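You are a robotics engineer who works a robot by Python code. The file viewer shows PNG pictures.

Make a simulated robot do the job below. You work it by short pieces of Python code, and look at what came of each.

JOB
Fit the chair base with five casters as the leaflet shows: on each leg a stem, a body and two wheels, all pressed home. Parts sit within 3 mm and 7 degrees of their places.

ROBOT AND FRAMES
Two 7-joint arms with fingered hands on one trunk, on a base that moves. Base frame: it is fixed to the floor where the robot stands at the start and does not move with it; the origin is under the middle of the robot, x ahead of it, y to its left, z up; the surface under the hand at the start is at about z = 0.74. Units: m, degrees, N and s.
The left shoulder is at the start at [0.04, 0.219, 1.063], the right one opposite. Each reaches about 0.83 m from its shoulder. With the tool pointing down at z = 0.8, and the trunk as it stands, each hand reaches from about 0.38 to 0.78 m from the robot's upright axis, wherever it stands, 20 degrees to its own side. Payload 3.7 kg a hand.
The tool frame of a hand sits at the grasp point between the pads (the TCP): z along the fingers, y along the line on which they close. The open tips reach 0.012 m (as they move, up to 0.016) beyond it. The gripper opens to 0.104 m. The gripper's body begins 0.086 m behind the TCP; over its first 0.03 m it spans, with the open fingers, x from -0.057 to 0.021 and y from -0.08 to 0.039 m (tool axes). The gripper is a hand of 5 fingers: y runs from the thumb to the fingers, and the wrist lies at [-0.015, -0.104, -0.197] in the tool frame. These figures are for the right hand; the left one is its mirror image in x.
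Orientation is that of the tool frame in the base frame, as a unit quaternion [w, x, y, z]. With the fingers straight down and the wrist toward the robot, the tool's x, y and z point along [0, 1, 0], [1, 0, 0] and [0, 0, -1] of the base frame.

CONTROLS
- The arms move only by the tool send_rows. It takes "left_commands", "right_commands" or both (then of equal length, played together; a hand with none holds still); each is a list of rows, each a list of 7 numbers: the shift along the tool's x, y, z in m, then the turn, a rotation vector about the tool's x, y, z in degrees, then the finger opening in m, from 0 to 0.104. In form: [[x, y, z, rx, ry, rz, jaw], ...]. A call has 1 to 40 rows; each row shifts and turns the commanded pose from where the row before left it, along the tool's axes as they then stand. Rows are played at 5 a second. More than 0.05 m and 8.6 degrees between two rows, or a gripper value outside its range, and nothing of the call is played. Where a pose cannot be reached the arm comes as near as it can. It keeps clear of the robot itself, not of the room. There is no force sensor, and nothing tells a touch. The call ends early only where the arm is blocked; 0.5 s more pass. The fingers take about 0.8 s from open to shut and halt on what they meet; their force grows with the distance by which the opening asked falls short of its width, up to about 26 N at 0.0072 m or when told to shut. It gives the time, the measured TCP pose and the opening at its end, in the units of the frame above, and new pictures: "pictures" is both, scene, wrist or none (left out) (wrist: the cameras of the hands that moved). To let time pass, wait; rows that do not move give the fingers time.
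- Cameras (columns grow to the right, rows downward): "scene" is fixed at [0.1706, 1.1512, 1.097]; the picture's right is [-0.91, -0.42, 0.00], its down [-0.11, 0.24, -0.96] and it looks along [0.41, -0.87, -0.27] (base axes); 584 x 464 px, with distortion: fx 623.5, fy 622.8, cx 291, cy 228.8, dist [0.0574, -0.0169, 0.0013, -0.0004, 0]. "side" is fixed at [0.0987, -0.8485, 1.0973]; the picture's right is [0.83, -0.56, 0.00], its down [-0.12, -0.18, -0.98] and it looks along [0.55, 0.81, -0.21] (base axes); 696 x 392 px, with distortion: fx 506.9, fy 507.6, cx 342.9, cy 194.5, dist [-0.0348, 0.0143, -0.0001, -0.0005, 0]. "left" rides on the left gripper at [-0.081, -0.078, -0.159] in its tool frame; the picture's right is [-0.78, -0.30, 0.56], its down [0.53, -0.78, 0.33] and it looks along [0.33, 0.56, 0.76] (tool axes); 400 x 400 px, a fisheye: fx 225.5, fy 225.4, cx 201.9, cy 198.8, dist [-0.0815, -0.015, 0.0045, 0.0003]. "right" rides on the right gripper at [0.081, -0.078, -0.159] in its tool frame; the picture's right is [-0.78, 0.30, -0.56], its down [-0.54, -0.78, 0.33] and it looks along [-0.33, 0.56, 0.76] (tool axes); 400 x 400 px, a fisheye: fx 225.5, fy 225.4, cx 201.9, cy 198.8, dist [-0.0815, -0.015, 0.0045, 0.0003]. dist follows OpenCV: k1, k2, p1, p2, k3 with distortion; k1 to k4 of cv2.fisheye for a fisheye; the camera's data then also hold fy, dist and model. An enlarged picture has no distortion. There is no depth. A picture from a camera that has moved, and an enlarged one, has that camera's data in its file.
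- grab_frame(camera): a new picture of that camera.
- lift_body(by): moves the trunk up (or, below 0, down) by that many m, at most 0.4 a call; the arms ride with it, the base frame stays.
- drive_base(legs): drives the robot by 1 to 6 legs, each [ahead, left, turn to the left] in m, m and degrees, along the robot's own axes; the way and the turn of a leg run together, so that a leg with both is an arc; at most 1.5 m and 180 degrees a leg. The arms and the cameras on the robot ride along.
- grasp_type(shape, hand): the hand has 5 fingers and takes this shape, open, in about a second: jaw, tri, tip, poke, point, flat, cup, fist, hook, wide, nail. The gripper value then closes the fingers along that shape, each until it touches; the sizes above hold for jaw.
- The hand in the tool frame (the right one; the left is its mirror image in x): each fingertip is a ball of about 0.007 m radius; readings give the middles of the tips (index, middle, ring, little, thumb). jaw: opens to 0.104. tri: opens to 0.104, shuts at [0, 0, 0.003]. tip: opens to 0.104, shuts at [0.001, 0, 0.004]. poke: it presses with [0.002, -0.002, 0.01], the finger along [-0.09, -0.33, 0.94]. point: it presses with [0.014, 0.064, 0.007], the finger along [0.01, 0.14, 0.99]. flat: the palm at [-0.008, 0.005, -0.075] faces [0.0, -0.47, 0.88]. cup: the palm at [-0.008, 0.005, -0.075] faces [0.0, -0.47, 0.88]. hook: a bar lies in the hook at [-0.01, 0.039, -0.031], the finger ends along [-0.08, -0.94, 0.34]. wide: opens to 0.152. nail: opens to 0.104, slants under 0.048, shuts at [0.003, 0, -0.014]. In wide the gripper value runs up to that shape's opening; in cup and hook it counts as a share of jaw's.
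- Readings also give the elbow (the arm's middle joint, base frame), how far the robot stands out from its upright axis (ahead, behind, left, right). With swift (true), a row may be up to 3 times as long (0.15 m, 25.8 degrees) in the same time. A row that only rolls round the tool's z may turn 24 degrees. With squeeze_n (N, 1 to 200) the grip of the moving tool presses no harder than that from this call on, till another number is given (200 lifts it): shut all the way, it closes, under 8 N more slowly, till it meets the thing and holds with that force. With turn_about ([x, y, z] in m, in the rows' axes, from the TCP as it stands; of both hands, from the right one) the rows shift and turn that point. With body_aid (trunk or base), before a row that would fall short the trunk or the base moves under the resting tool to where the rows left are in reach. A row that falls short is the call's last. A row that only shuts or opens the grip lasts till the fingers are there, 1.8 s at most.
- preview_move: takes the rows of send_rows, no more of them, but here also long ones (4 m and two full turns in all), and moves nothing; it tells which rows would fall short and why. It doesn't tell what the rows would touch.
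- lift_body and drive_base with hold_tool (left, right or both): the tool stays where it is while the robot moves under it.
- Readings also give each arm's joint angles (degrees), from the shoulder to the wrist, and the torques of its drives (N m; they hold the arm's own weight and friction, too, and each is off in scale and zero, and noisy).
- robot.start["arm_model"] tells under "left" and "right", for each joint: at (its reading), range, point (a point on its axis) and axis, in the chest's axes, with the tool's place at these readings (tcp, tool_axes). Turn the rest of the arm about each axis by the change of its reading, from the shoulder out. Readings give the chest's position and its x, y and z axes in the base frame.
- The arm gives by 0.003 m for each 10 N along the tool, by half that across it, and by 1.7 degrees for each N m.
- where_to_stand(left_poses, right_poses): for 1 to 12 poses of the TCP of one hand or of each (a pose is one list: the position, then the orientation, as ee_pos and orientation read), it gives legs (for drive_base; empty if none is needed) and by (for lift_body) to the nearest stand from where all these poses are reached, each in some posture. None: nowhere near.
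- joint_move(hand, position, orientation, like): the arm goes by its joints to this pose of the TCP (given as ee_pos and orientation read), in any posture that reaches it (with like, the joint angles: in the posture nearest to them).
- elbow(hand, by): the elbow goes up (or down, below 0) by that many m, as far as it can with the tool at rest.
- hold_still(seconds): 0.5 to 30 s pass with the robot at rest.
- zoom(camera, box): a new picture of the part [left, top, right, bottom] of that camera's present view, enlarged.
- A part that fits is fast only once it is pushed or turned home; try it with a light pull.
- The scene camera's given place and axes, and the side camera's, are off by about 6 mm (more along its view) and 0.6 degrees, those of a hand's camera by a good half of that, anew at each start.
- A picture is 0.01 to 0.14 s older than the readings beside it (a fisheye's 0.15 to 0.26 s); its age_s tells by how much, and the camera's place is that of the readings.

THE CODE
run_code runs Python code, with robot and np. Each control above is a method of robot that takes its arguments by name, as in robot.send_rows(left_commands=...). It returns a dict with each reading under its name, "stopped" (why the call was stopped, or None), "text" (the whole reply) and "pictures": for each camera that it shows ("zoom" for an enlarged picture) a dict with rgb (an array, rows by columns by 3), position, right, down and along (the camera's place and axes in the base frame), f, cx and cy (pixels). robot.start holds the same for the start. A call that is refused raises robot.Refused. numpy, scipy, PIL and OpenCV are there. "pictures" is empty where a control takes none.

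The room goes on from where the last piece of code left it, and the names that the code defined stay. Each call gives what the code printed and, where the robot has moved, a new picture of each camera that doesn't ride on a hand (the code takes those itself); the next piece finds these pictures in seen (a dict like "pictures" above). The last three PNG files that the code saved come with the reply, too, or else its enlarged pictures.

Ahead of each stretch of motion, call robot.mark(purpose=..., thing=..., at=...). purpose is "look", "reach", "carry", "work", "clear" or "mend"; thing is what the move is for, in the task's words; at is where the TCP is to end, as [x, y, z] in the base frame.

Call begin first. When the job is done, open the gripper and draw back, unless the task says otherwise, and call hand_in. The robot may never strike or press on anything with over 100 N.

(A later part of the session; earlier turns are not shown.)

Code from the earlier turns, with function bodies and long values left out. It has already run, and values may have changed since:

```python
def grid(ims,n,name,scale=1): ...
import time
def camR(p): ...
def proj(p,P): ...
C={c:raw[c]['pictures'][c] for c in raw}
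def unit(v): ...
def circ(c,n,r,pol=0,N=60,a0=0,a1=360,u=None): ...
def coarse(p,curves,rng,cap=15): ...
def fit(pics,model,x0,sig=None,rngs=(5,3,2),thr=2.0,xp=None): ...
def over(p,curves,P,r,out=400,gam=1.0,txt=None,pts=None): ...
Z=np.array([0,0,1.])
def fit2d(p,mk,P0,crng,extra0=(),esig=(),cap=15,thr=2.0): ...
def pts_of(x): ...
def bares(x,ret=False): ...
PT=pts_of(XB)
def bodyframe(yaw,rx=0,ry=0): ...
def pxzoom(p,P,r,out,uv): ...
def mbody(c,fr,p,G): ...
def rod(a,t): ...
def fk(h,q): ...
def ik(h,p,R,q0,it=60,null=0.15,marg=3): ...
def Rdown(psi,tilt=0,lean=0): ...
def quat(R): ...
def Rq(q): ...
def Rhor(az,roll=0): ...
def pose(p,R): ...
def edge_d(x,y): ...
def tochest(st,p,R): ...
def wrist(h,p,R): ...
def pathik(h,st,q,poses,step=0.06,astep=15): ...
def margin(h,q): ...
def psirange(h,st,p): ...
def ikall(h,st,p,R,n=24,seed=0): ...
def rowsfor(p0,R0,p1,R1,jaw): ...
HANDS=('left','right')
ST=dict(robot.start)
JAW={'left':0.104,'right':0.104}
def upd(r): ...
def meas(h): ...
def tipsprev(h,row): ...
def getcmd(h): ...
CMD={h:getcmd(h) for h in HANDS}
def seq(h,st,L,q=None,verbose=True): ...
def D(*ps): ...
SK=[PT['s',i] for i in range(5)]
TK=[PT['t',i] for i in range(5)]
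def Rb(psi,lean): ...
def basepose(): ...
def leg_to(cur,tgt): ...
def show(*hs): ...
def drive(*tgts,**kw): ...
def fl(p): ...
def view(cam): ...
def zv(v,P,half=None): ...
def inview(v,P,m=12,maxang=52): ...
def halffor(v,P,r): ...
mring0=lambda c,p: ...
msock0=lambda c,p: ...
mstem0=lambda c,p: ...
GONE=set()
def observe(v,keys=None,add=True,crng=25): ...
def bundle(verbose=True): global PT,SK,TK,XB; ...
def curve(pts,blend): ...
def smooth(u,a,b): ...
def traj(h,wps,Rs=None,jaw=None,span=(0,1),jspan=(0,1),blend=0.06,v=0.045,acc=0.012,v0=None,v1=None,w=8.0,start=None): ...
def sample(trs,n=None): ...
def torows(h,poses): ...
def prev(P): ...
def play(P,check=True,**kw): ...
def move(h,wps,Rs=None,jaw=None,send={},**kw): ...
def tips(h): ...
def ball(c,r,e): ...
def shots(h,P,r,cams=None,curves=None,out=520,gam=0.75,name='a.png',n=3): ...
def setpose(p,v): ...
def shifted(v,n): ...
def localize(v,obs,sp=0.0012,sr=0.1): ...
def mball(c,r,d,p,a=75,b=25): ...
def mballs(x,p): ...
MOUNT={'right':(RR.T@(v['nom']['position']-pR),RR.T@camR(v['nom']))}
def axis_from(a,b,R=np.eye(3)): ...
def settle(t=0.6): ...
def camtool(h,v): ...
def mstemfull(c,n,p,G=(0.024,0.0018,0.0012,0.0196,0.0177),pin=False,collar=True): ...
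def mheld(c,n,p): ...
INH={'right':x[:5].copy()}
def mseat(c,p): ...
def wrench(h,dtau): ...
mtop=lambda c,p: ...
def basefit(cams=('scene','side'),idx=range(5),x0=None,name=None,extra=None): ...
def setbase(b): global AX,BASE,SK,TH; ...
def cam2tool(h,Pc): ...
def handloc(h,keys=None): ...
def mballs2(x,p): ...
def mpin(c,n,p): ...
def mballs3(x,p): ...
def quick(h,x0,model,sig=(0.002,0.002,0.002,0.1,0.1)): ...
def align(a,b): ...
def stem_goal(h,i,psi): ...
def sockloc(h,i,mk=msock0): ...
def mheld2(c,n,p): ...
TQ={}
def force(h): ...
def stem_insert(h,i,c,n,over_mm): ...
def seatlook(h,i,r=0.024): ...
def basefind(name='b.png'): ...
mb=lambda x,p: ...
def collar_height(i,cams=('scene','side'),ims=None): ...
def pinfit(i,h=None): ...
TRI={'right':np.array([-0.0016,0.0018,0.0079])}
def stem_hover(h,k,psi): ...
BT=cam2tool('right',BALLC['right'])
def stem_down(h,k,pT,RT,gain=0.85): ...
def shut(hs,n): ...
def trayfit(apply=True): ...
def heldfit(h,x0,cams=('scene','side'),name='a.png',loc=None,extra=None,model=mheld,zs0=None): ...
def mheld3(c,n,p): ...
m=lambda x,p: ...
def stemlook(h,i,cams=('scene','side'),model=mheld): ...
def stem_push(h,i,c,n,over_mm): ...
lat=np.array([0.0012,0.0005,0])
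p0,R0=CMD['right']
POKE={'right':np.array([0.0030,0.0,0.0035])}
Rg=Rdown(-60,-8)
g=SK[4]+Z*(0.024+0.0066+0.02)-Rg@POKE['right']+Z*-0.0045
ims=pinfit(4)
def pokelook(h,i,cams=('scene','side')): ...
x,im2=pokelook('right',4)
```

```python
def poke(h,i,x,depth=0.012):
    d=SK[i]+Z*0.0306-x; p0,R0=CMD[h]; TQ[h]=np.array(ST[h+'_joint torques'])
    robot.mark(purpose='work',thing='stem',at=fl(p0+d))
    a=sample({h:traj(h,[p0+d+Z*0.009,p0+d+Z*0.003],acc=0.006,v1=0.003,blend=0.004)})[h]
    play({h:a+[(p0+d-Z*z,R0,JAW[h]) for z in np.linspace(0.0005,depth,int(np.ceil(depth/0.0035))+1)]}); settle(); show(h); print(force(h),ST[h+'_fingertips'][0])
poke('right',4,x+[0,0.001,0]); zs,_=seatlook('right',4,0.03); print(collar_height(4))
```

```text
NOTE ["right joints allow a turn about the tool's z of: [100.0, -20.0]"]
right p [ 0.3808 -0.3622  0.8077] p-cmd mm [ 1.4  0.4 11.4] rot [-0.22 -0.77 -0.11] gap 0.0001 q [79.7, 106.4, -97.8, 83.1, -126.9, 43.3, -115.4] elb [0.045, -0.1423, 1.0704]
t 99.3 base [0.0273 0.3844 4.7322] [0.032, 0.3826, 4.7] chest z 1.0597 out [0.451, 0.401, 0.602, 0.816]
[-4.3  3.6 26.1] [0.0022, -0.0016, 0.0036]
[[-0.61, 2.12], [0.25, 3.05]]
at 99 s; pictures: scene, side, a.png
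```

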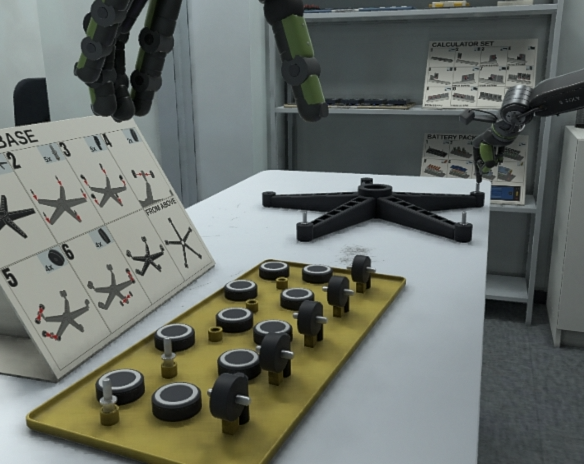

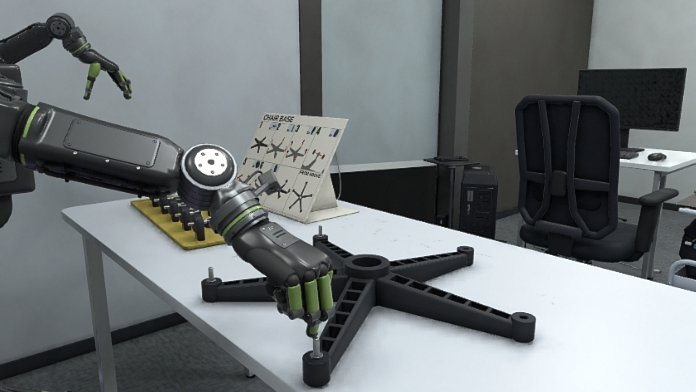

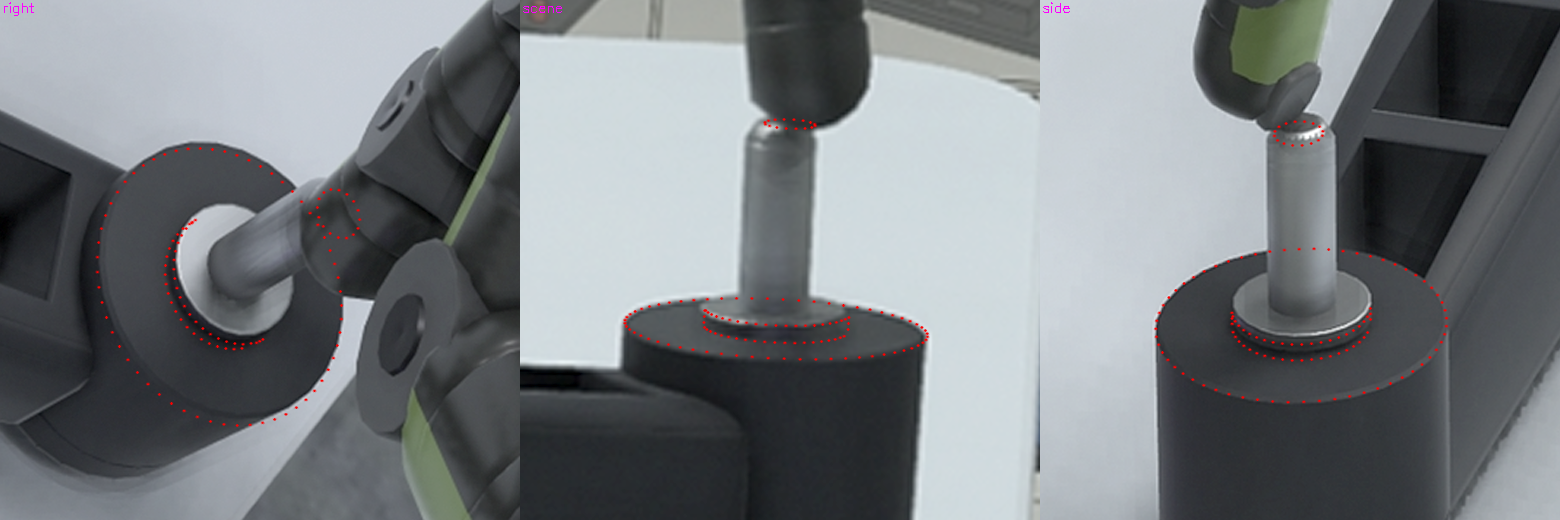

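```python
p0,R0=CMD['right']; robot.mark(purpose='clear',thing='stem',at=fl(p0+Z*0.075))
move('right',[p0+Z*0.075]); r=upd(robot.grasp_type(shape='tri',hand='right')); JAW['right']=0.104; settle()
setbase(basefit()); ims=pinfit(4,'right')
g,Rg=stem_hover('right',3,35); robot.mark(purpose='reach',thing='stem',at=fl(g-Z*0.026))
P=sample({'right':traj('right',[[0.55,0.1,0.885],np.r_[g[:2],0.87],g,g-Z*0.026],Rg,0.024,span=(0,0.8),jspan=(0,0.7),blend=[0.25,0.05,0.01])}); print(prev(P))
grid(ims,3,'a.png')
```

```text
NOTE ["right joints allow a turn about the tool's z of: [110.0, -20.0]"]
base moved mm/deg [-0.   -0.02] -0.001 n 654 760 0.38
socket in hand cam [ 0.4 -0.8  0.9] 65 76 0.2
pin E [0.25 0.06 2.47] [0.9 0.6] 215 228 0.32
['every row is in reach']
at 102 s; pictures: scene, side, a.png
```

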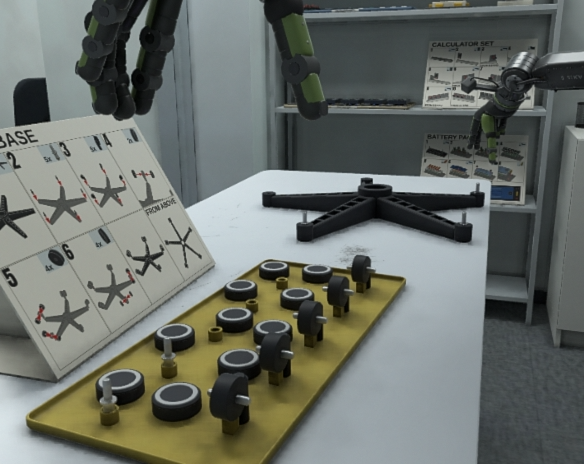

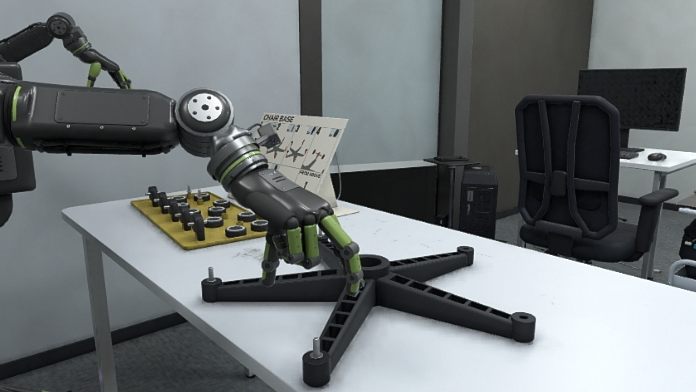

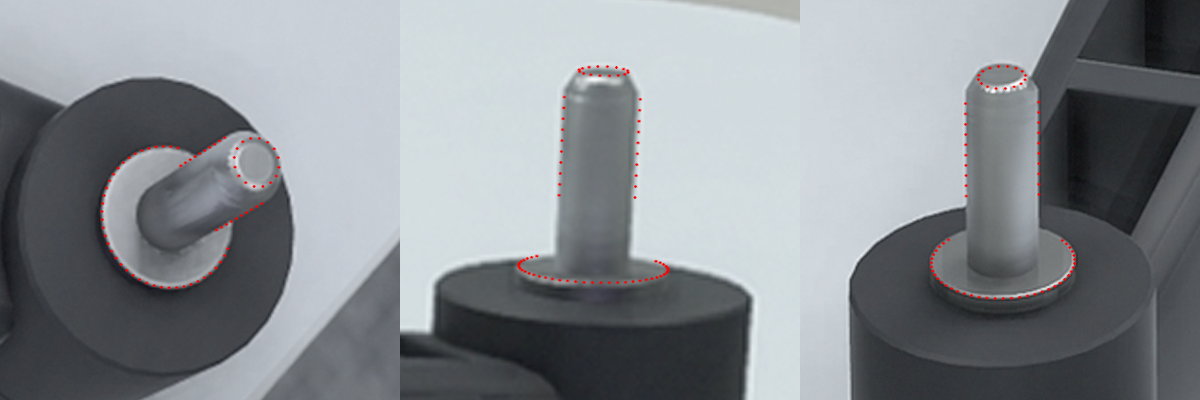

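```python
move('right',[[0.55,0.1,0.885],np.r_[g[:2],0.87],g],Rg,0.024,span=(0,0.8),jspan=(0,0.7),blend=[0.25,0.05]); settle(); show('right')
vl,pT,RT=handloc('right'); print('stem in tool',RT.T@(TK[3]-pT)*1000,'true-cmd',(pT-CMD['right'][0])*1000)
play(sample({'right':stem_down('right',3,pT,RT,0.8)})); settle(0.3)
vl,pT,RT=handloc('right'); print('stem in tool',RT.T@(TK[3]-pT)*1000,'want',TRI['right']*1000); print(ST['right_fingertips'])
zs,_=shots('right',TK[3]+Z*0.008,0.03,name=None); setpose(zs[0],vl)
grid([over(z,mstem0(TK[3],z),TK[3]+Z*0.008,0.03,500,0.7) for z in zs],3,'a.png')
```

```text
NOTE ["right joints allow a turn about the tool's z of: [30.0, -20.0]"]
right p [0.5653 0.6205 0.8052] p-cmd mm [ 0.1 -1.4 -0.6] rot [ 0.05 -0.15 -0.28] gap 0.0236 q [83.4, -10.4, -91.4, 58.6, -122.1, 58.8, -132.4] elb [0.388, 0.2737, 1.0227]
t 108.3 base [0.0319 0.3849 4.7437] [0.032, 0.3827, 4.7] chest z 1.0583 out [0.611, 0.4, 0.603, 0.279]
loc right [ 2.9 -1.3  0.6] [-0.02  0.02 -0.01] rms 0.04 7
stem in tool [-2.6767  0.1086 32.3721] true-cmd [ 0.6715  1.754  -1.527 ]
NOTE ["right joints allow a turn about the tool's z of: [30.0, -20.0]"]
loc right [ 0.3 -1.3  3.9] [-0.07 -0.01  0.  ] rms 0.01 1
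stem in tool [-1.4306  1.8552 12.1048] want [-1.6  1.8  7.9]
[[0.0089, 0.0187, 0.0045], [-0.0092, 0.019, 0.0032], [-0.0242, -0.0076, -0.0554], [-0.0363, -0.0076, -0.0612], [0.0002, -0.0207, 0.0036]]
at 109 s; pictures: scene, side, a.png
```

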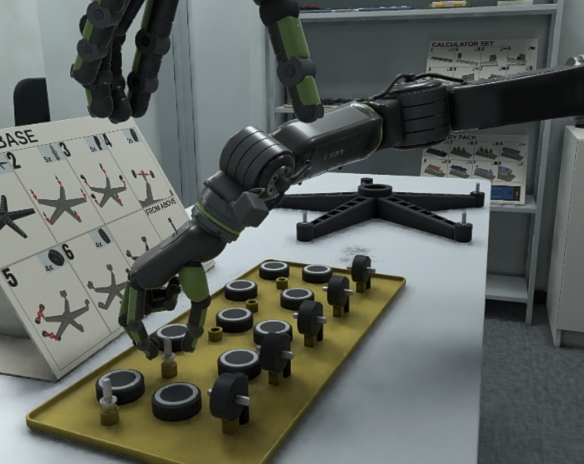

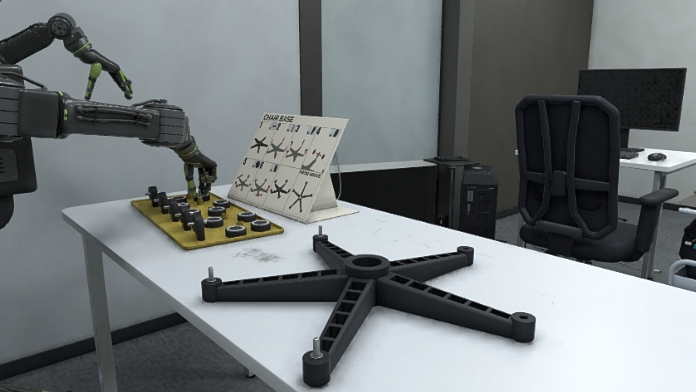

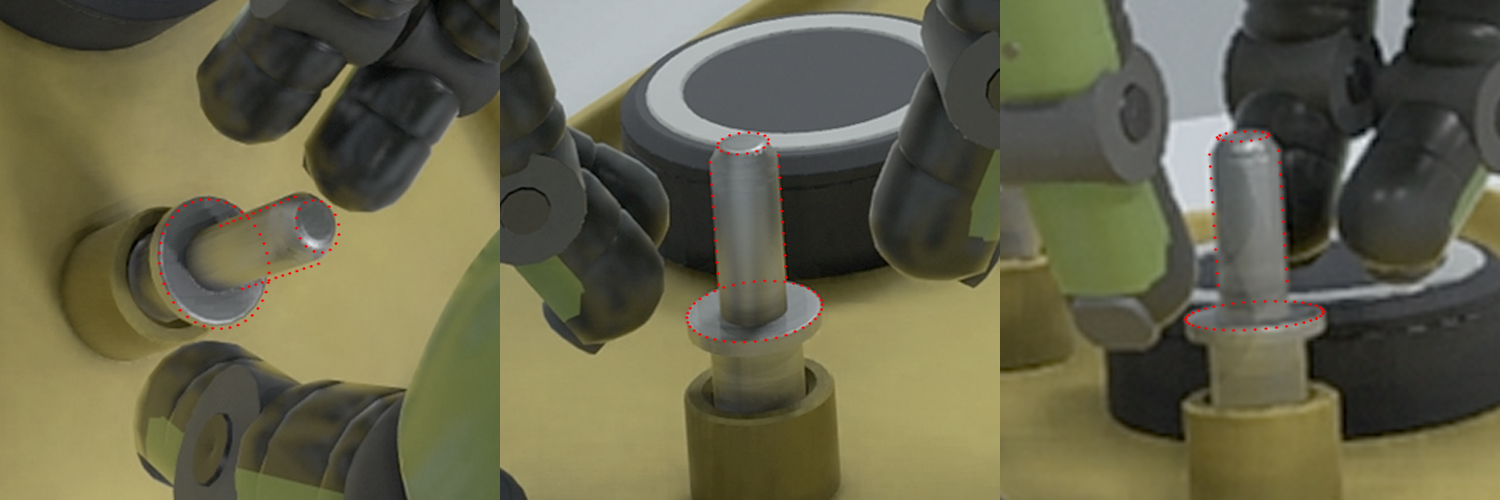

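```python
def settle(t=0.9): time.sleep(t)
def observe(v,keys=None,add=False,crng=30):
    out=[];ims=[]
    for k in keys or [k for k in PT if k not in GONE]:
        P0=PT[k]
        if not inview(v,P0): continue
        z=zv(v,P0,halffor(v,P0,0.032)); mk={'w':mring0,'s':mtop,'t':mstem0}[k[0]]
        P,e,info,cv=fit2d(z,mk,P0,crng,cap=15 if k[0]=='w' else 7,thr=2 if k[0]=='w' else 1.2)
        ok=info['n']>0.84*info['tot'] and info['med']<0.55 and np.linalg.norm(P-P0)<0.007
        ims.append(over(z,cv,P,0.03,200,0.8,txt='%s%d %s'%(k[0],k[1],'ok' if ok else 'NO')))
        if ok: out.append((z,k,proj(z,P)[0])); out[-1][0]['dP']=P-P0
    return out,ims
vl,pT,RT=handloc('right'); print('stem in tool',RT.T@(TK[3]-pT)*1000,'want',TRI['right']*1000)
```

```text
loc right [ 0.3 -1.3  3.9] [-0.07 -0.01  0.  ] rms 0.01 1
stem in tool [-1.4307  1.8544 12.105 ] want [-1.6  1.8  7.9]
at 109 s; pictures: 871_zoom.png, 872_zoom.png, 873_zoom.png
```

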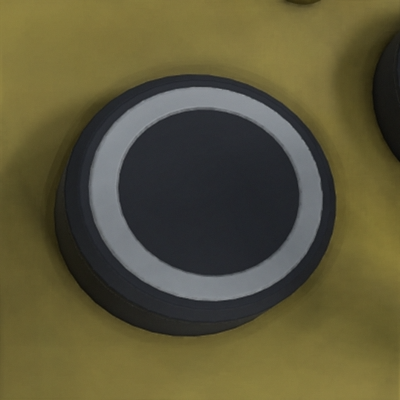

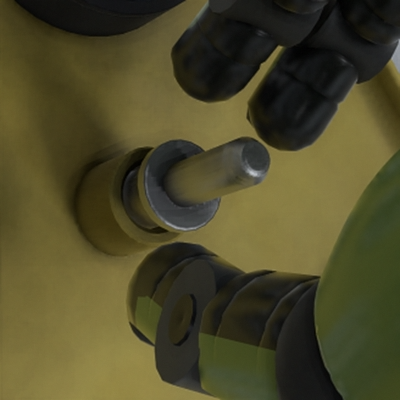

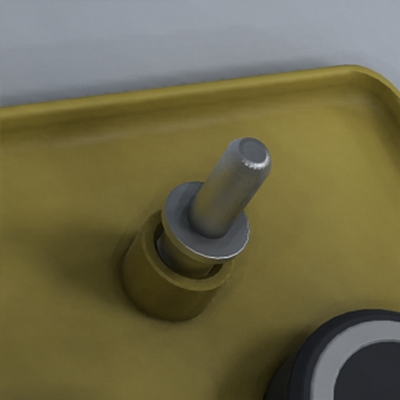

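```python
v=view('right'); o,im=observe(v,[k for k in PT if k not in GONE and k[0]!='s']); grid(im,5,'a.png',1.5)
for z,k,uv in o: print(k,z['dP']*1000)
print(v['nom']['position'],meas('right')[0],CMD['right'][0],v['age_s'])
```

```text
('w', 2) [-2.4774  4.9727 -1.8089]
[0.4534 0.6433 0.9396] [0.5653 0.6194 0.7814] [0.5646 0.6204 0.781 ] 0.21
at 109 s; pictures: a.png
```

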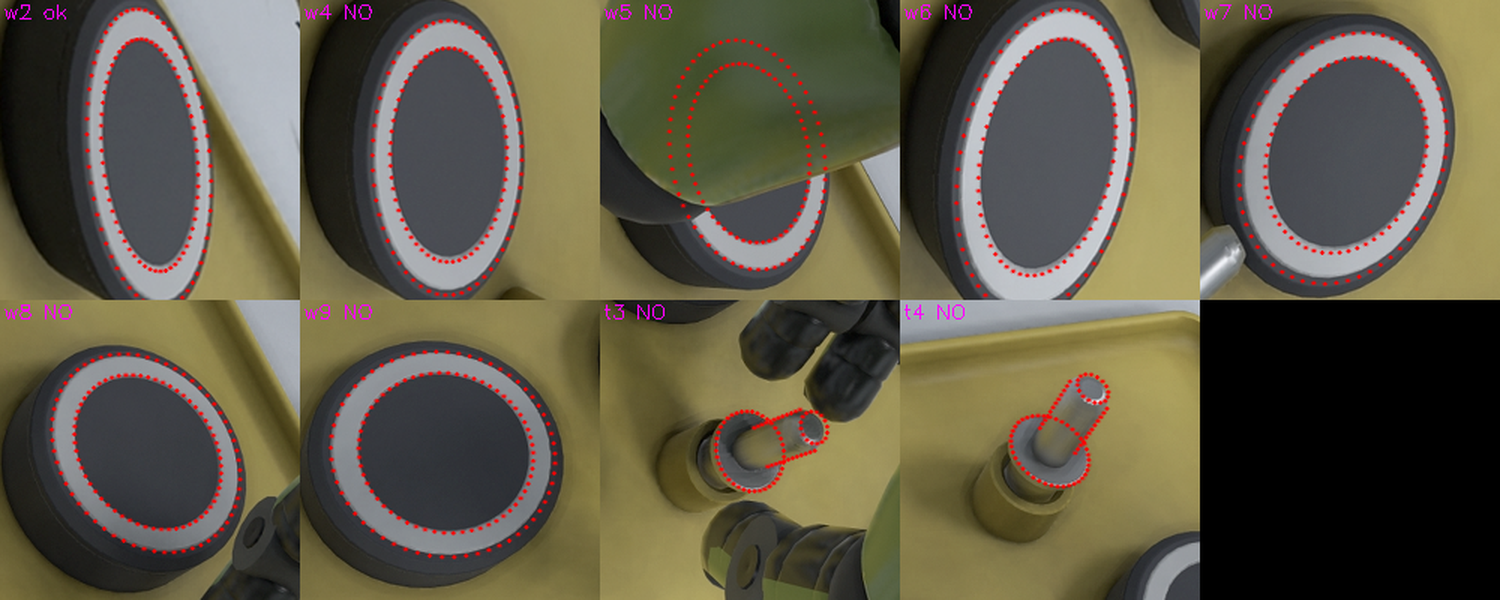

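```python
MK={'w':mring0,'s':mtop,'t':mstem0}
def handloc(h,keys=None,name=None,sp=0.003,sr=0.25,v=None,models=None):
    v=v or view(h); L=[]
    for k in keys or [k for k in PT if k not in GONE and k[0]!='s']:
        P0=PT[k]
        if not inview(v,P0): continue
        z=zv(v,P0,halffor(v,P0,0.034)); mk=(models or MK)[k[0]]; w=k[0]=='w'
        sh,sc=coarse(z,mk(P0,z),45,15 if w else 7); kk=((P0-z['position'])@z['along'])/z['f']; d=unit(P0-z['position'])
        m=lambda x,p: mk(P0+x[0]*p['right']+x[1]*p['down']+x[2]*d,p)
        x,info=fit([z],m,np.r_[sh*kk,0],[0.01,0.01,0.005],rngs=(7,4,2),thr=2 if w else 1.2); P=P0+x[0]*z['right']+x[1]*z['down']+x[2]*d
        if info['n']>0.8*info['tot'] and info['med']<0.45 and np.linalg.norm(x[:2])<0.009: L.append((z,k,proj(z,P)[0]))
    if not L: print('no landmarks'); return (v,*camtool(h,v))
    vl,n,rms=localize(v,L,sp,sr)
    print('loc',h,(n[:3]*1000).round(1),np.degrees(n[3:]).round(2),'rms',round(rms,2),len(L))
    if name: grid([over(setpose(z,vl),(models or MK)[k[0]](PT[k],z),PT[k],0.03,260,0.8) for z,k,uv in L],6,name)
    LASTL[:]=L
    return (vl,*camtool(h,vl))
LASTL=[]
vl,pT,RT=handloc('right',name='a.png'); print('stem in tool',RT.T@(TK[3]-pT)*1000,'want',TRI['right']*1000,'true-cmd',(pT-CMD['right'][0])*1000); show('right'); print(ST['right_joint torques'])
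```

```text
loc right [ 0.4 -1.9  3.9] [-0.05  0.1  -0.04] rms 0.04 8
stem in tool [-0.9282  2.1262 12.103 ] want [-1.6  1.8  7.9] true-cmd [0.6545 0.6615 2.9822]
right p [0.5653 0.6194 0.7814] p-cmd mm [ 0.7 -1.   0.4] rot [ 0.1  -0.05 -0.28] gap 0.0236 q [81.2, -10.6, -93.0, 57.6, -123.6, 56.6, -131.8] elb [0.3861, 0.2714, 1.013]
t 109.3 base [0.0319 0.385  4.7437] [0.032, 0.3827, 4.7] chest z 1.0583 out [0.611, 0.4, 0.603, 0.279]
[17.38, -2.08, 6.7, -1.62, -0.9, -0.74, 0.11]
at 109 s; pictures: a.png
```

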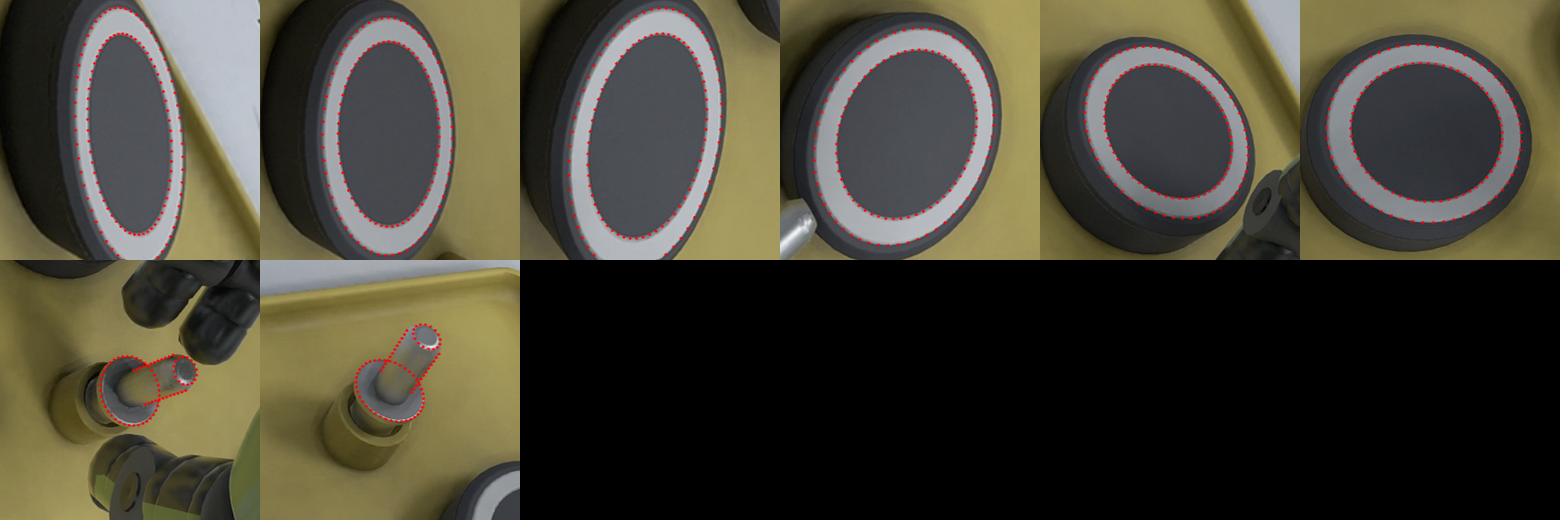

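```python
r=upd(robot.hold_still(seconds=0.5)); show('right')
vl,pT,RT=handloc('right'); print('stem in tool',RT.T@(TK[3]-pT)*1000,'want',TRI['right']*1000,'true-cmd',(pT-CMD['right'][0])*1000)
zs,_=shots('right',TK[3]+Z*0.008,0.03,name=None); setpose(zs[0],vl)
pR,RR=pT,RT; dirs=[RR@unit([0,-0.6,0.8]),RR@unit([0,-0.6,0.8]),RR@unit([0,0.45,0.9])]
def mballs(x,p): return [mball(pR+RR@x[3*i:3*i+3],(0.0066,0.0066,0.0075)[i],dirs[i],p) for i in range(3)]
x,info=fit(zs,mballs,(BT+[[0,-0.001,0.002],[0,-0.001,0.002],[0,0.001,0.002]]).ravel(),[0.003]*9,rngs=(12,8,5,3,2)); print(info['n'],info['tot'],info['med'],x.reshape(3,3)*1000)
grid([over(z,mballs(x,z)+mstem0(TK[3],z),TK[3]+Z*0.008,0.033,520,0.7) for z in zs],3,'a.png')
```

```text
right p [0.5651 0.6196 0.7817] p-cmd mm [ 0.5 -0.8  0.7] rot [ 0.1  -0.05 -0.28] gap 0.0236 q [81.2, -10.6, -93.0, 57.6, -123.6, 56.6, -131.8] elb [0.3861, 0.2714, 1.013]
t 109.8 base [0.0319 0.3849 4.7437] [0.032, 0.3827, 4.7] chest z 1.0583 out [0.611, 0.4, 0.603, 0.279]
loc right [-0.  -1.9  0.7] [-0.07  0.06 -0.02] rms 0.05 8
stem in tool [-1.3526  2.422   9.1663] want [-1.6  1.8  7.9] true-cmd [0.1666 0.8446 0.0429]
156 180 0.2856940213590768 [[  7.1878  18.7727   0.42  ]
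 [ -9.8655  18.4935  -0.2724]
 [ -0.9889 -19.4571  -0.6968]]
at 110 s; pictures: scene, side, a.png
```

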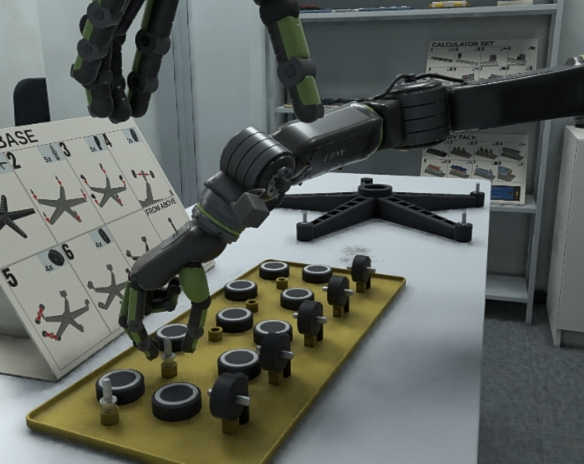

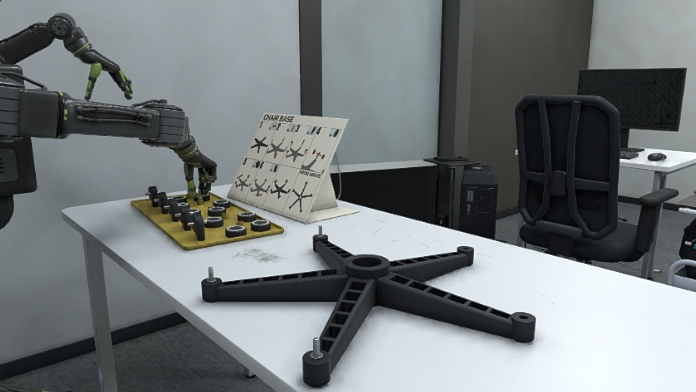

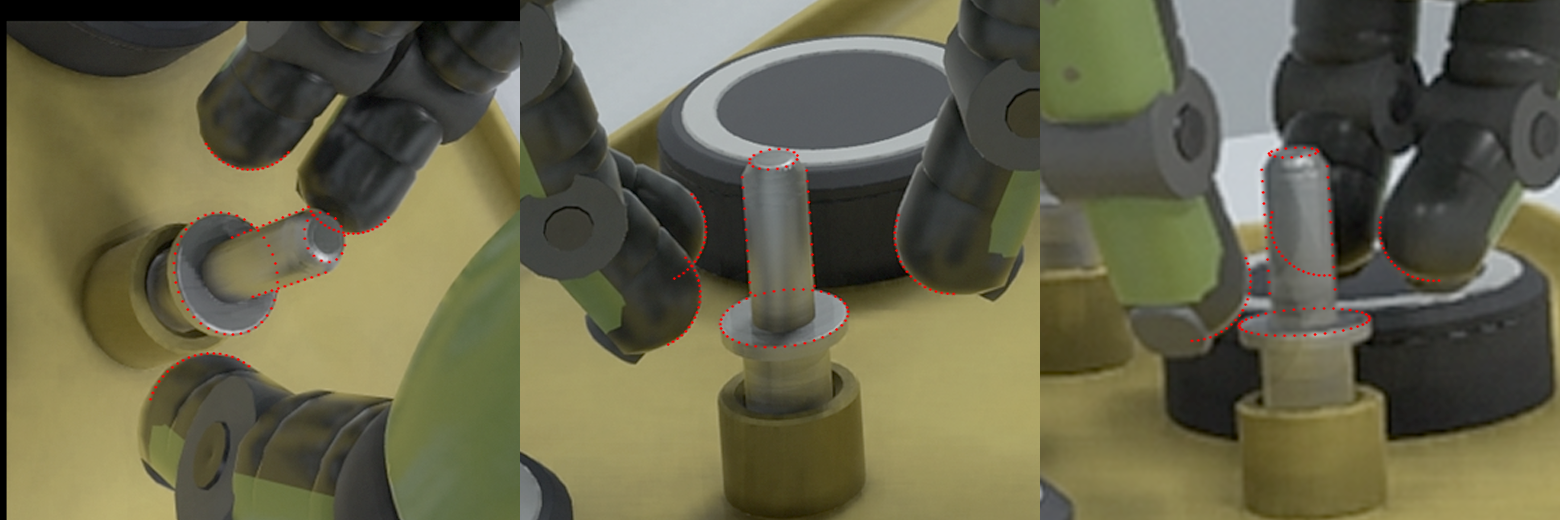

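```python
TRI['right']=np.array([-0.0013,0.0022,0.0088])
def dwell(P,n=2): return {h:P[h]+[P[h][-1]]*n for h in P}
def move(h,wps,Rs=None,jaw=None,send={},rest=0,**kw): return play(dwell(sample({h:traj(h,wps,Rs,jaw,**kw)}),rest),**send)
p0,R0=CMD['right']
play({'right':[(p0,R0,0.001)]},check=False,squeeze_n=5); print(ST['right_fingertips'],ST['right_finger_gap'],ST['time_s']); GONE.add(('t',3))
robot.mark(purpose='carry',thing='stem',at=fl(SK[3]+Z*0.038))
move('right',[p0+Z*0.009],acc=0.005,v=0.008,rest=2); settle(); show('right'); print(ST['right_fingertips'])
vl,pT,RT=handloc('right')
zs,_=shots('right',pT+RT@TRI['right'],0.028,name=None); setpose(zs[0],vl)
m=lambda x,p: mpin(pT+RT@x[:3],RT@unit([x[3],x[4],-1]),p)
x,info=fit(zs,m,np.r_[TRI['right'],0,0],[0.002]*3+[0.1]*2,rngs=(12,8,5,3,2)); print(x,info['n'],info['tot'],info['med'])
grid([over(z,m(x,z),pT+RT@x[:3],0.028,520,0.7) for z in zs],3,'a.png')
```

```text
NOTE ["right joints allow a turn about the tool's z of: [30.0, -20.0]"]
[[0.0088, 0.0049, 0.0037], [-0.0096, 0.0045, 0.0046], [-0.0254, -0.0063, -0.0602], [-0.0358, -0.0072, -0.0659], [0.0009, -0.007, 0.0026]] 0.0002 111.5
NOTE ["right joints allow a turn about the tool's z of: [30.0, -20.0]"]
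right p [0.5647 0.6198 0.7899] p-cmd mm [ 0.1 -0.6 -0.1] rot [ 0.05 -0.15 -0.28] gap 0.0002 q [82.1, -10.2, -92.5, 58.6, -123.0, 57.5, -131.8] elb [0.3858, 0.2672, 1.0173]
t 112.6 base [0.032  0.385  4.7437] [0.032, 0.3827, 4.7] chest z 1.0583 out [0.605, 0.4, 0.603, 0.279]
[[0.0088, 0.0049, 0.0037], [-0.0096, 0.0045, 0.0046], [-0.0242, -0.0065, -0.0609], [-0.036, -0.0072, -0.0669], [0.0009, -0.007, 0.0026]]
loc right [ 0.1 -0.9  1.1] [-0.03  0.09 -0.05] rms 0.02 7
[-0.0013  0.0028  0.0087 -0.0077  0.0082] 124 156 0.19156529636209046
at 120 s; pictures: scene, side, a.png
```

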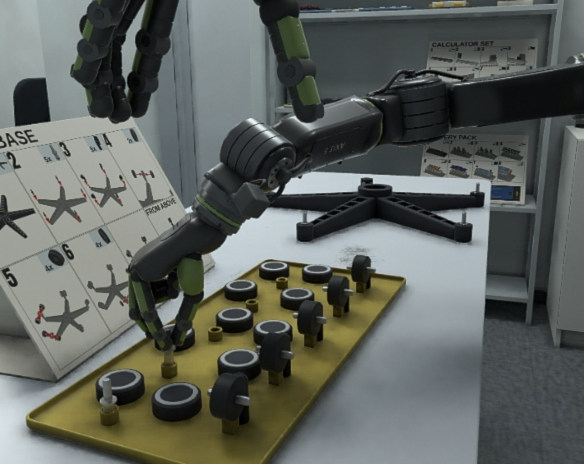

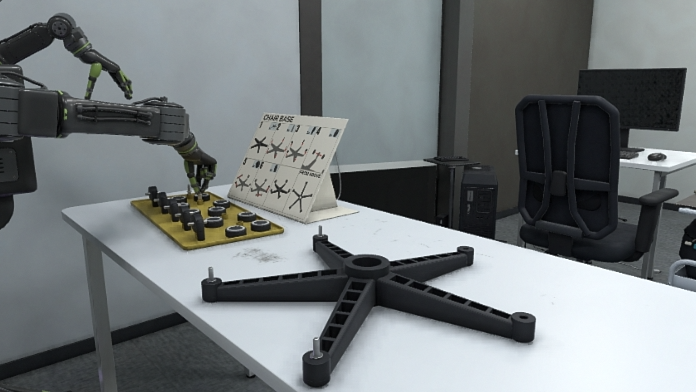

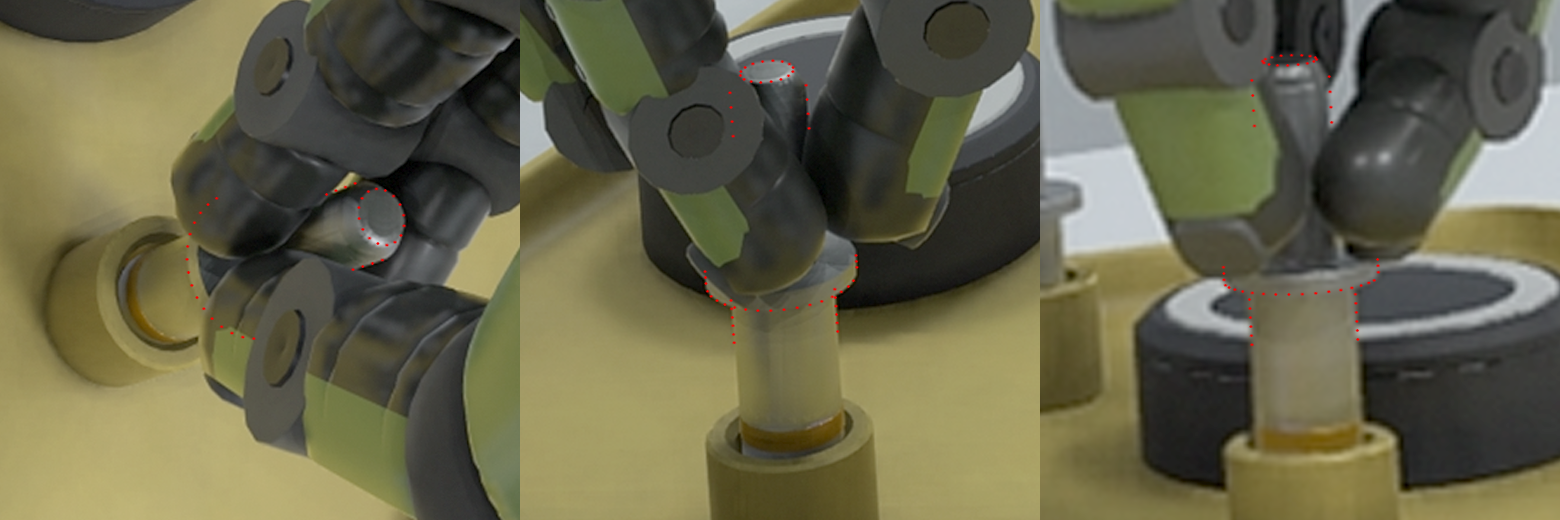

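```python
INH['right']=x
MOUNT['left']=(np.diag([-1,1,1])@np.array([0.081,-0.0785,-0.1594]),None)
Rl=Rq(robot.start['left_orientation']); MOUNT['left']=(Rl.T@(C['left']['position']-np.array(robot.start['left_ee_pos'])),Rl.T@camR(C['left'])); U,_,Vt=np.linalg.svd(MOUNT['left'][1]); MOUNT['left']=(MOUNT['left'][0],U@Vt); print(MOUNT['left'])
TRI['left']=np.array([0.0,0.0022,0.0088])
def both(**trs):
    """trs[h]=(delay rows,(T,f))"""
    n=max(d+int(np.ceil(T-1e-6)) for d,(T,f) in trs.values()); P={}
    for h,(d,(T,f)) in trs.items():
        k=max(1,int(np.ceil(T-1e-6))); k=min(n-d,max(k,int(k*1.35))); L=[f(i/k) for i in range(1,k+1)]
        P[h]=[(*CMD[h],JAW[h])]*d+L+[L[-1]]*(n-d-k)
    return P
g,Rg=stem_hover('left',4,0); p0=CMD['right'][0]
j0=JAW['left']
P=both(right=(0,traj('right',[p0+Z*0.09,[0.56,0.33,0.885]],Rdown(5),span=(0.15,1),blend=0.07)),left=(4,traj('left',[np.r_[g[:2],0.89],g],Rg,0.024,span=(0,0.7),jspan=(0,0.7),blend=0.08)))
print(len(P['left']),prev(P))
```

```text
(array([-0.0803, -0.0794, -0.159 ]), array([[-0.7746,  0.5377,  0.3331],
       [-0.2976, -0.7745,  0.5582],
       [ 0.5581,  0.3332,  0.7599]]))
15 ['every row is in reach']
at 124 s; pictures: scene, side
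```

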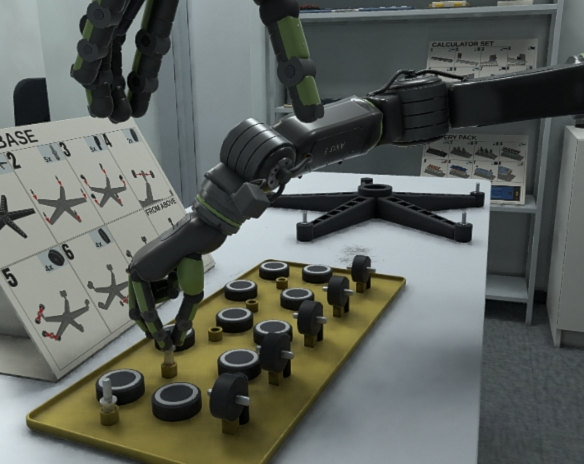

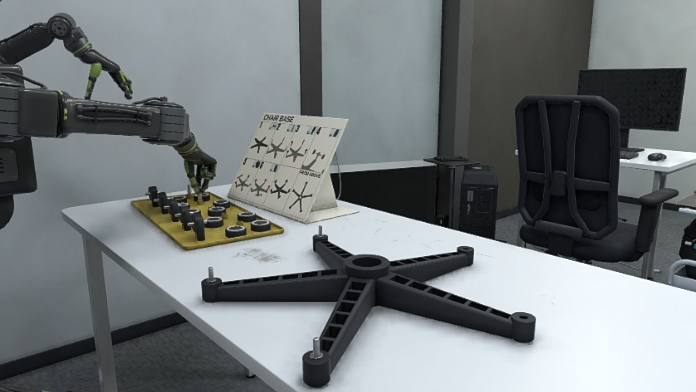

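```python
robot.mark(purpose='reach',thing='stem',at=fl(g-Z*0.026))
r=upd(robot.grasp_type(shape='tri',hand='left'))
play(dwell(P)); show()
vl,pT,RT=handloc('left',keys=[('w',5),('w',7),('w',8),('w',9),('t',4),('w',4)]); print('stem in tool',RT.T@(TK[4]-pT)*1000,'true-cmd',(pT-CMD['left'][0])*1000)
zs,_=shots('left',TK[4]+Z*0.025,0.034,name=None); setpose(zs[0],vl)
vr=view('right'); pTr,RTr=camtool('right',vr); zr=zv(vr,pTr+RTr@INH['right'][:3],34)
pR,RR=pT,RT; dirs=[RR@unit([0,-0.6,0.8]),RR@unit([0,-0.6,0.8]),RR@unit([0,0.45,0.9])]
g0=np.array(ST['left_fingertips'])[[0,1,4]]-[0,0,0.003]; print(g0*1000)
x,info=fit(zs,mballs,g0.ravel(),[0.003]*9,rngs=(14,10,6,3,2)); print(info['n'],info['tot'],info['med'],x.reshape(3,3)*1000)
xr=INH['right']
grid([over(z,mballs(x,z)+mstem0(TK[4],z),TK[4]+Z*0.025,0.036,400,0.7) for z in zs]+[over(zr,mheld2(pTr+RTr@xr[:3],RTr@unit([xr[3],xr[4],-1]),zr),pTr+RTr@xr[:3],0.03,400,0.7)],4,'a.png')
```

```text
NOTE ["left joints allow a turn about the tool's z of: [0.0, -50.0]", "right joints allow a turn about the tool's z of: [160.0, -40.0]"]
left p [0.5649 0.7208 0.805 ] p-cmd mm [ 0.5 -0.6 -1.7] rot [ 0.16  0.   -0.16] gap 0.0224 q [-56.4, 136.8, 28.1, 98.1, 70.8, -25.2, 63.5] elb [0.2443, 0.8288, 1.1796]
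right p [0.5604 0.3292 0.8859] p-cmd mm [ 0.4 -0.8  0.9] rot [ 0.16  0.01 -0.06] gap 0.0002 q [90.9, 35.5, -86.7, 107.8, -123.6, 82.0, -106.4] elb [0.3688, 0.0245, 1.0652]
t 129.5 base [0.0319 0.3842 4.7437] [0.032, 0.3827, 4.7] chest z 1.0592 out [0.62, 0.399, 0.508, 0.449]
loc left [0.6 0.7 0.3] [ 0.06 -0.   -0.04] rms 0.03 5
stem in tool [-0.8627  0.3324 34.9315] true-cmd [1.876  0.774  0.1337]
[[ -7.5  18.7   1.2]
 [  9.2  18.9   0.8]
 [ -0.3 -20.2  -0.2]]
159 180 0.31425682104453534 [[ -8.9455  17.9172   0.4603]
 [  7.4747  17.8152   0.6362]
 [ -0.4609 -20.1794   0.2715]]
at 129 s; pictures: scene, side, a.png
```

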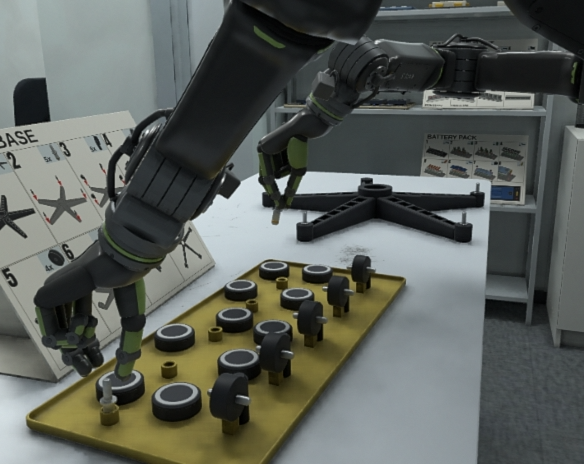

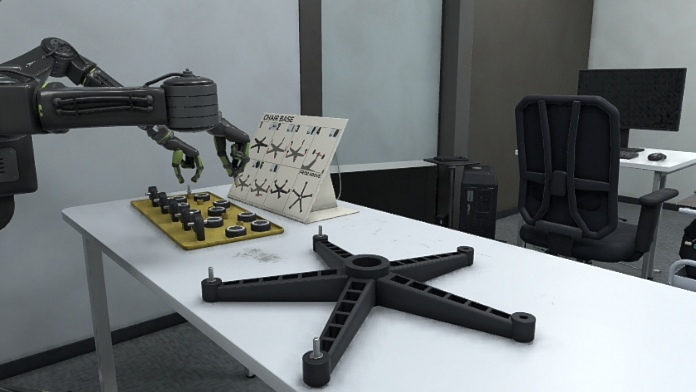

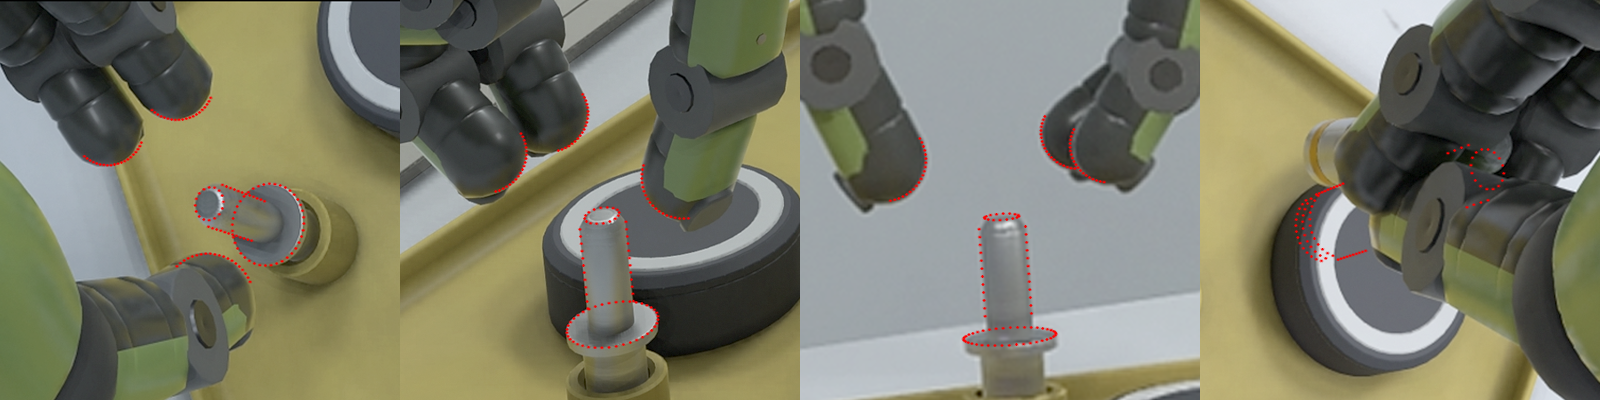

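```python
TRI['left']=np.array([-0.0006,0.0014,0.009]); LOCL=(vl,pT,RT)
print(ST['right_fingertips'])
def heldsearch(h,cams,loc,name='a.png'):
    vl,pT,RT=loc; P=pT+RT@np.array([0,0.012,0.014])
    zs=shots(h,P,0.03,cams=(h,)+tuple(cams),name=None)[0]; setpose(zs[0],vl)
    def m(x,p):
        c=pT+RT@x[:3]; n=RT@unit([x[3],x[4],-1])
        return [circ(c+n*0.022,n,0.0028,0,10)] if p['cam'] in HANDS else mheld(c,n,p)
    res=[]
    for y,b in [(0.003,0),(0.007,0),(0.010,0),(0.011,-0.12),(0.0125,-0.22),(0.014,-0.33),(0.015,-0.45)]:
        for a in (-0.1,0,0.1):
            x,info=fit(zs,m,[TRI[h][0],y,0.0075,a,b],[0.003]*3+[0.2]*2,rngs=(9,6,3,2)); res.append((info['n']/info['tot']-0.3*info['med'],x,info))
    sc,x,info=max(res,key=lambda r:r[0]); print('in hand',x,info['n'],info['tot'],round(info['med'],2),'top',(x[:3]+0.022*unit([x[3],x[4],-1]))*1000)
    grid([over(z,m(x,z),P,0.032,520,0.7) for z in zs],3,name); return x
x=heldsearch('right',('scene','side'),handloc('right',keys=[('w',0),('w',1),('w',2),('w',3),('w',4),('w',6)]))
```

```text
[[0.009, 0.0015, 0.0031], [-0.0095, 0.0025, 0.0035], [-0.0254, -0.0051, -0.0636], [-0.0371, -0.0065, -0.0683], [0.0009, -0.0026, 0.0013]]
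loc right [ 0.9 -1.2  0.6] [-0.06 -0.04  0.04] rms 0.02 5
in hand [ 0.0013  0.0102  0.0075 -0.102  -0.1591] 148 158 0.17 top [ -0.9054   6.7395 -14.0848]
at 129 s; pictures: a.png
```

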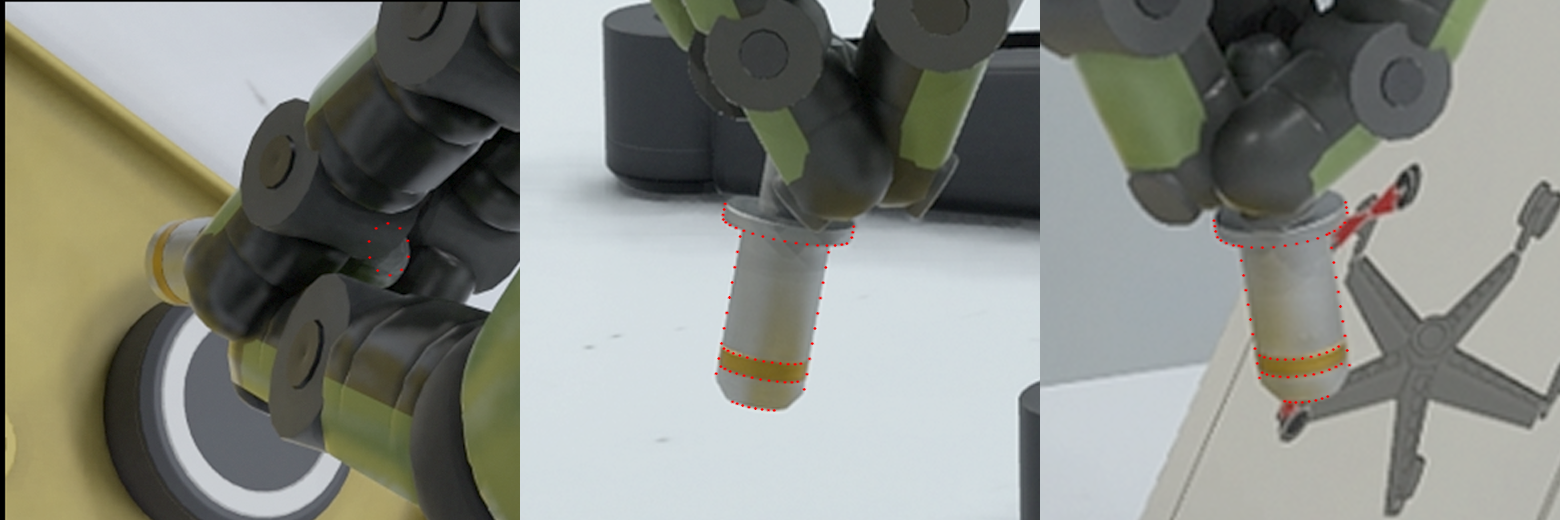

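```python
INH['right']=x
vl,pT,RT=LOCL
play(sample({'left':stem_down('left',4,pT,RT,0.9)}))
p0,R0=CMD['left']; play({'left':[(p0,R0,0.0)]},check=False,squeeze_n=8); print(ST['left_fingertips'],ST['time_s']); GONE.add(('t',4))
robot.mark(purpose='carry',thing='stem',at=fl(SK[2]+Z*0.038))
play(dwell({'left':[(p0+Z*z,R0,0.0) for z in (0.003,0.009,0.018)]+sample({'left':traj('left',[p0+Z*0.10,[0.56,0.64,0.885]],Rdown(0),start=(p0+Z*0.018,R0,0.0),v0=0.012,blend=0.05)})['left']})); show('left'); print(ST['left_fingertips'])
xl=heldsearch('left',('scene','side'),handloc('left',keys=[('w',4),('w',5),('w',6),('w',7),('w',2)]))
```

```text
NOTE ["left joints allow a turn about the tool's z of: [10.0, -40.0]"]
NOTE ["left joints allow a turn about the tool's z of: [10.0, -40.0]"]
[[-0.0091, 0.008, 0.0041], [0.0084, 0.0062, 0.0045], [0.026, -0.0071, -0.0558], [0.0373, -0.0089, -0.0621], [0.0002, -0.007, 0.0029]] 131.9
NOTE ["left joints allow a turn about the tool's z of: [90.0, -40.0]"]
left p [0.5611 0.6396 0.8863] p-cmd mm [ 1.1 -0.4  1.3] rot [ 0.24  0.08 -0.16] gap 0.0 q [-50.8, 141.0, 39.3, 104.6, 77.4, -39.6, 65.9] elb [0.2434, 0.8129, 1.2078]
t 134.2 base [0.0319 0.3818 4.7437] [0.032, 0.3827, 4.7] chest z 1.0616 out [0.597, 0.398, 0.489, 0.449]
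[[-0.0081, 0.0098, 0.004], [0.009, 0.0027, 0.003], [0.025, -0.0036, -0.0659], [0.0366, -0.0066, -0.07], [-0.0006, -0.0042, 0.0018]]
loc left [-1.   0.7  0.1] [0.12 0.05 0.12] rms 0.02 5
in hand [ 0.0001  0.0053  0.0085 -0.0778  0.0715] 146 158 0.17 top [ -1.6291   6.897  -13.3522]
at 134 s; pictures: scene, side, a.png
```

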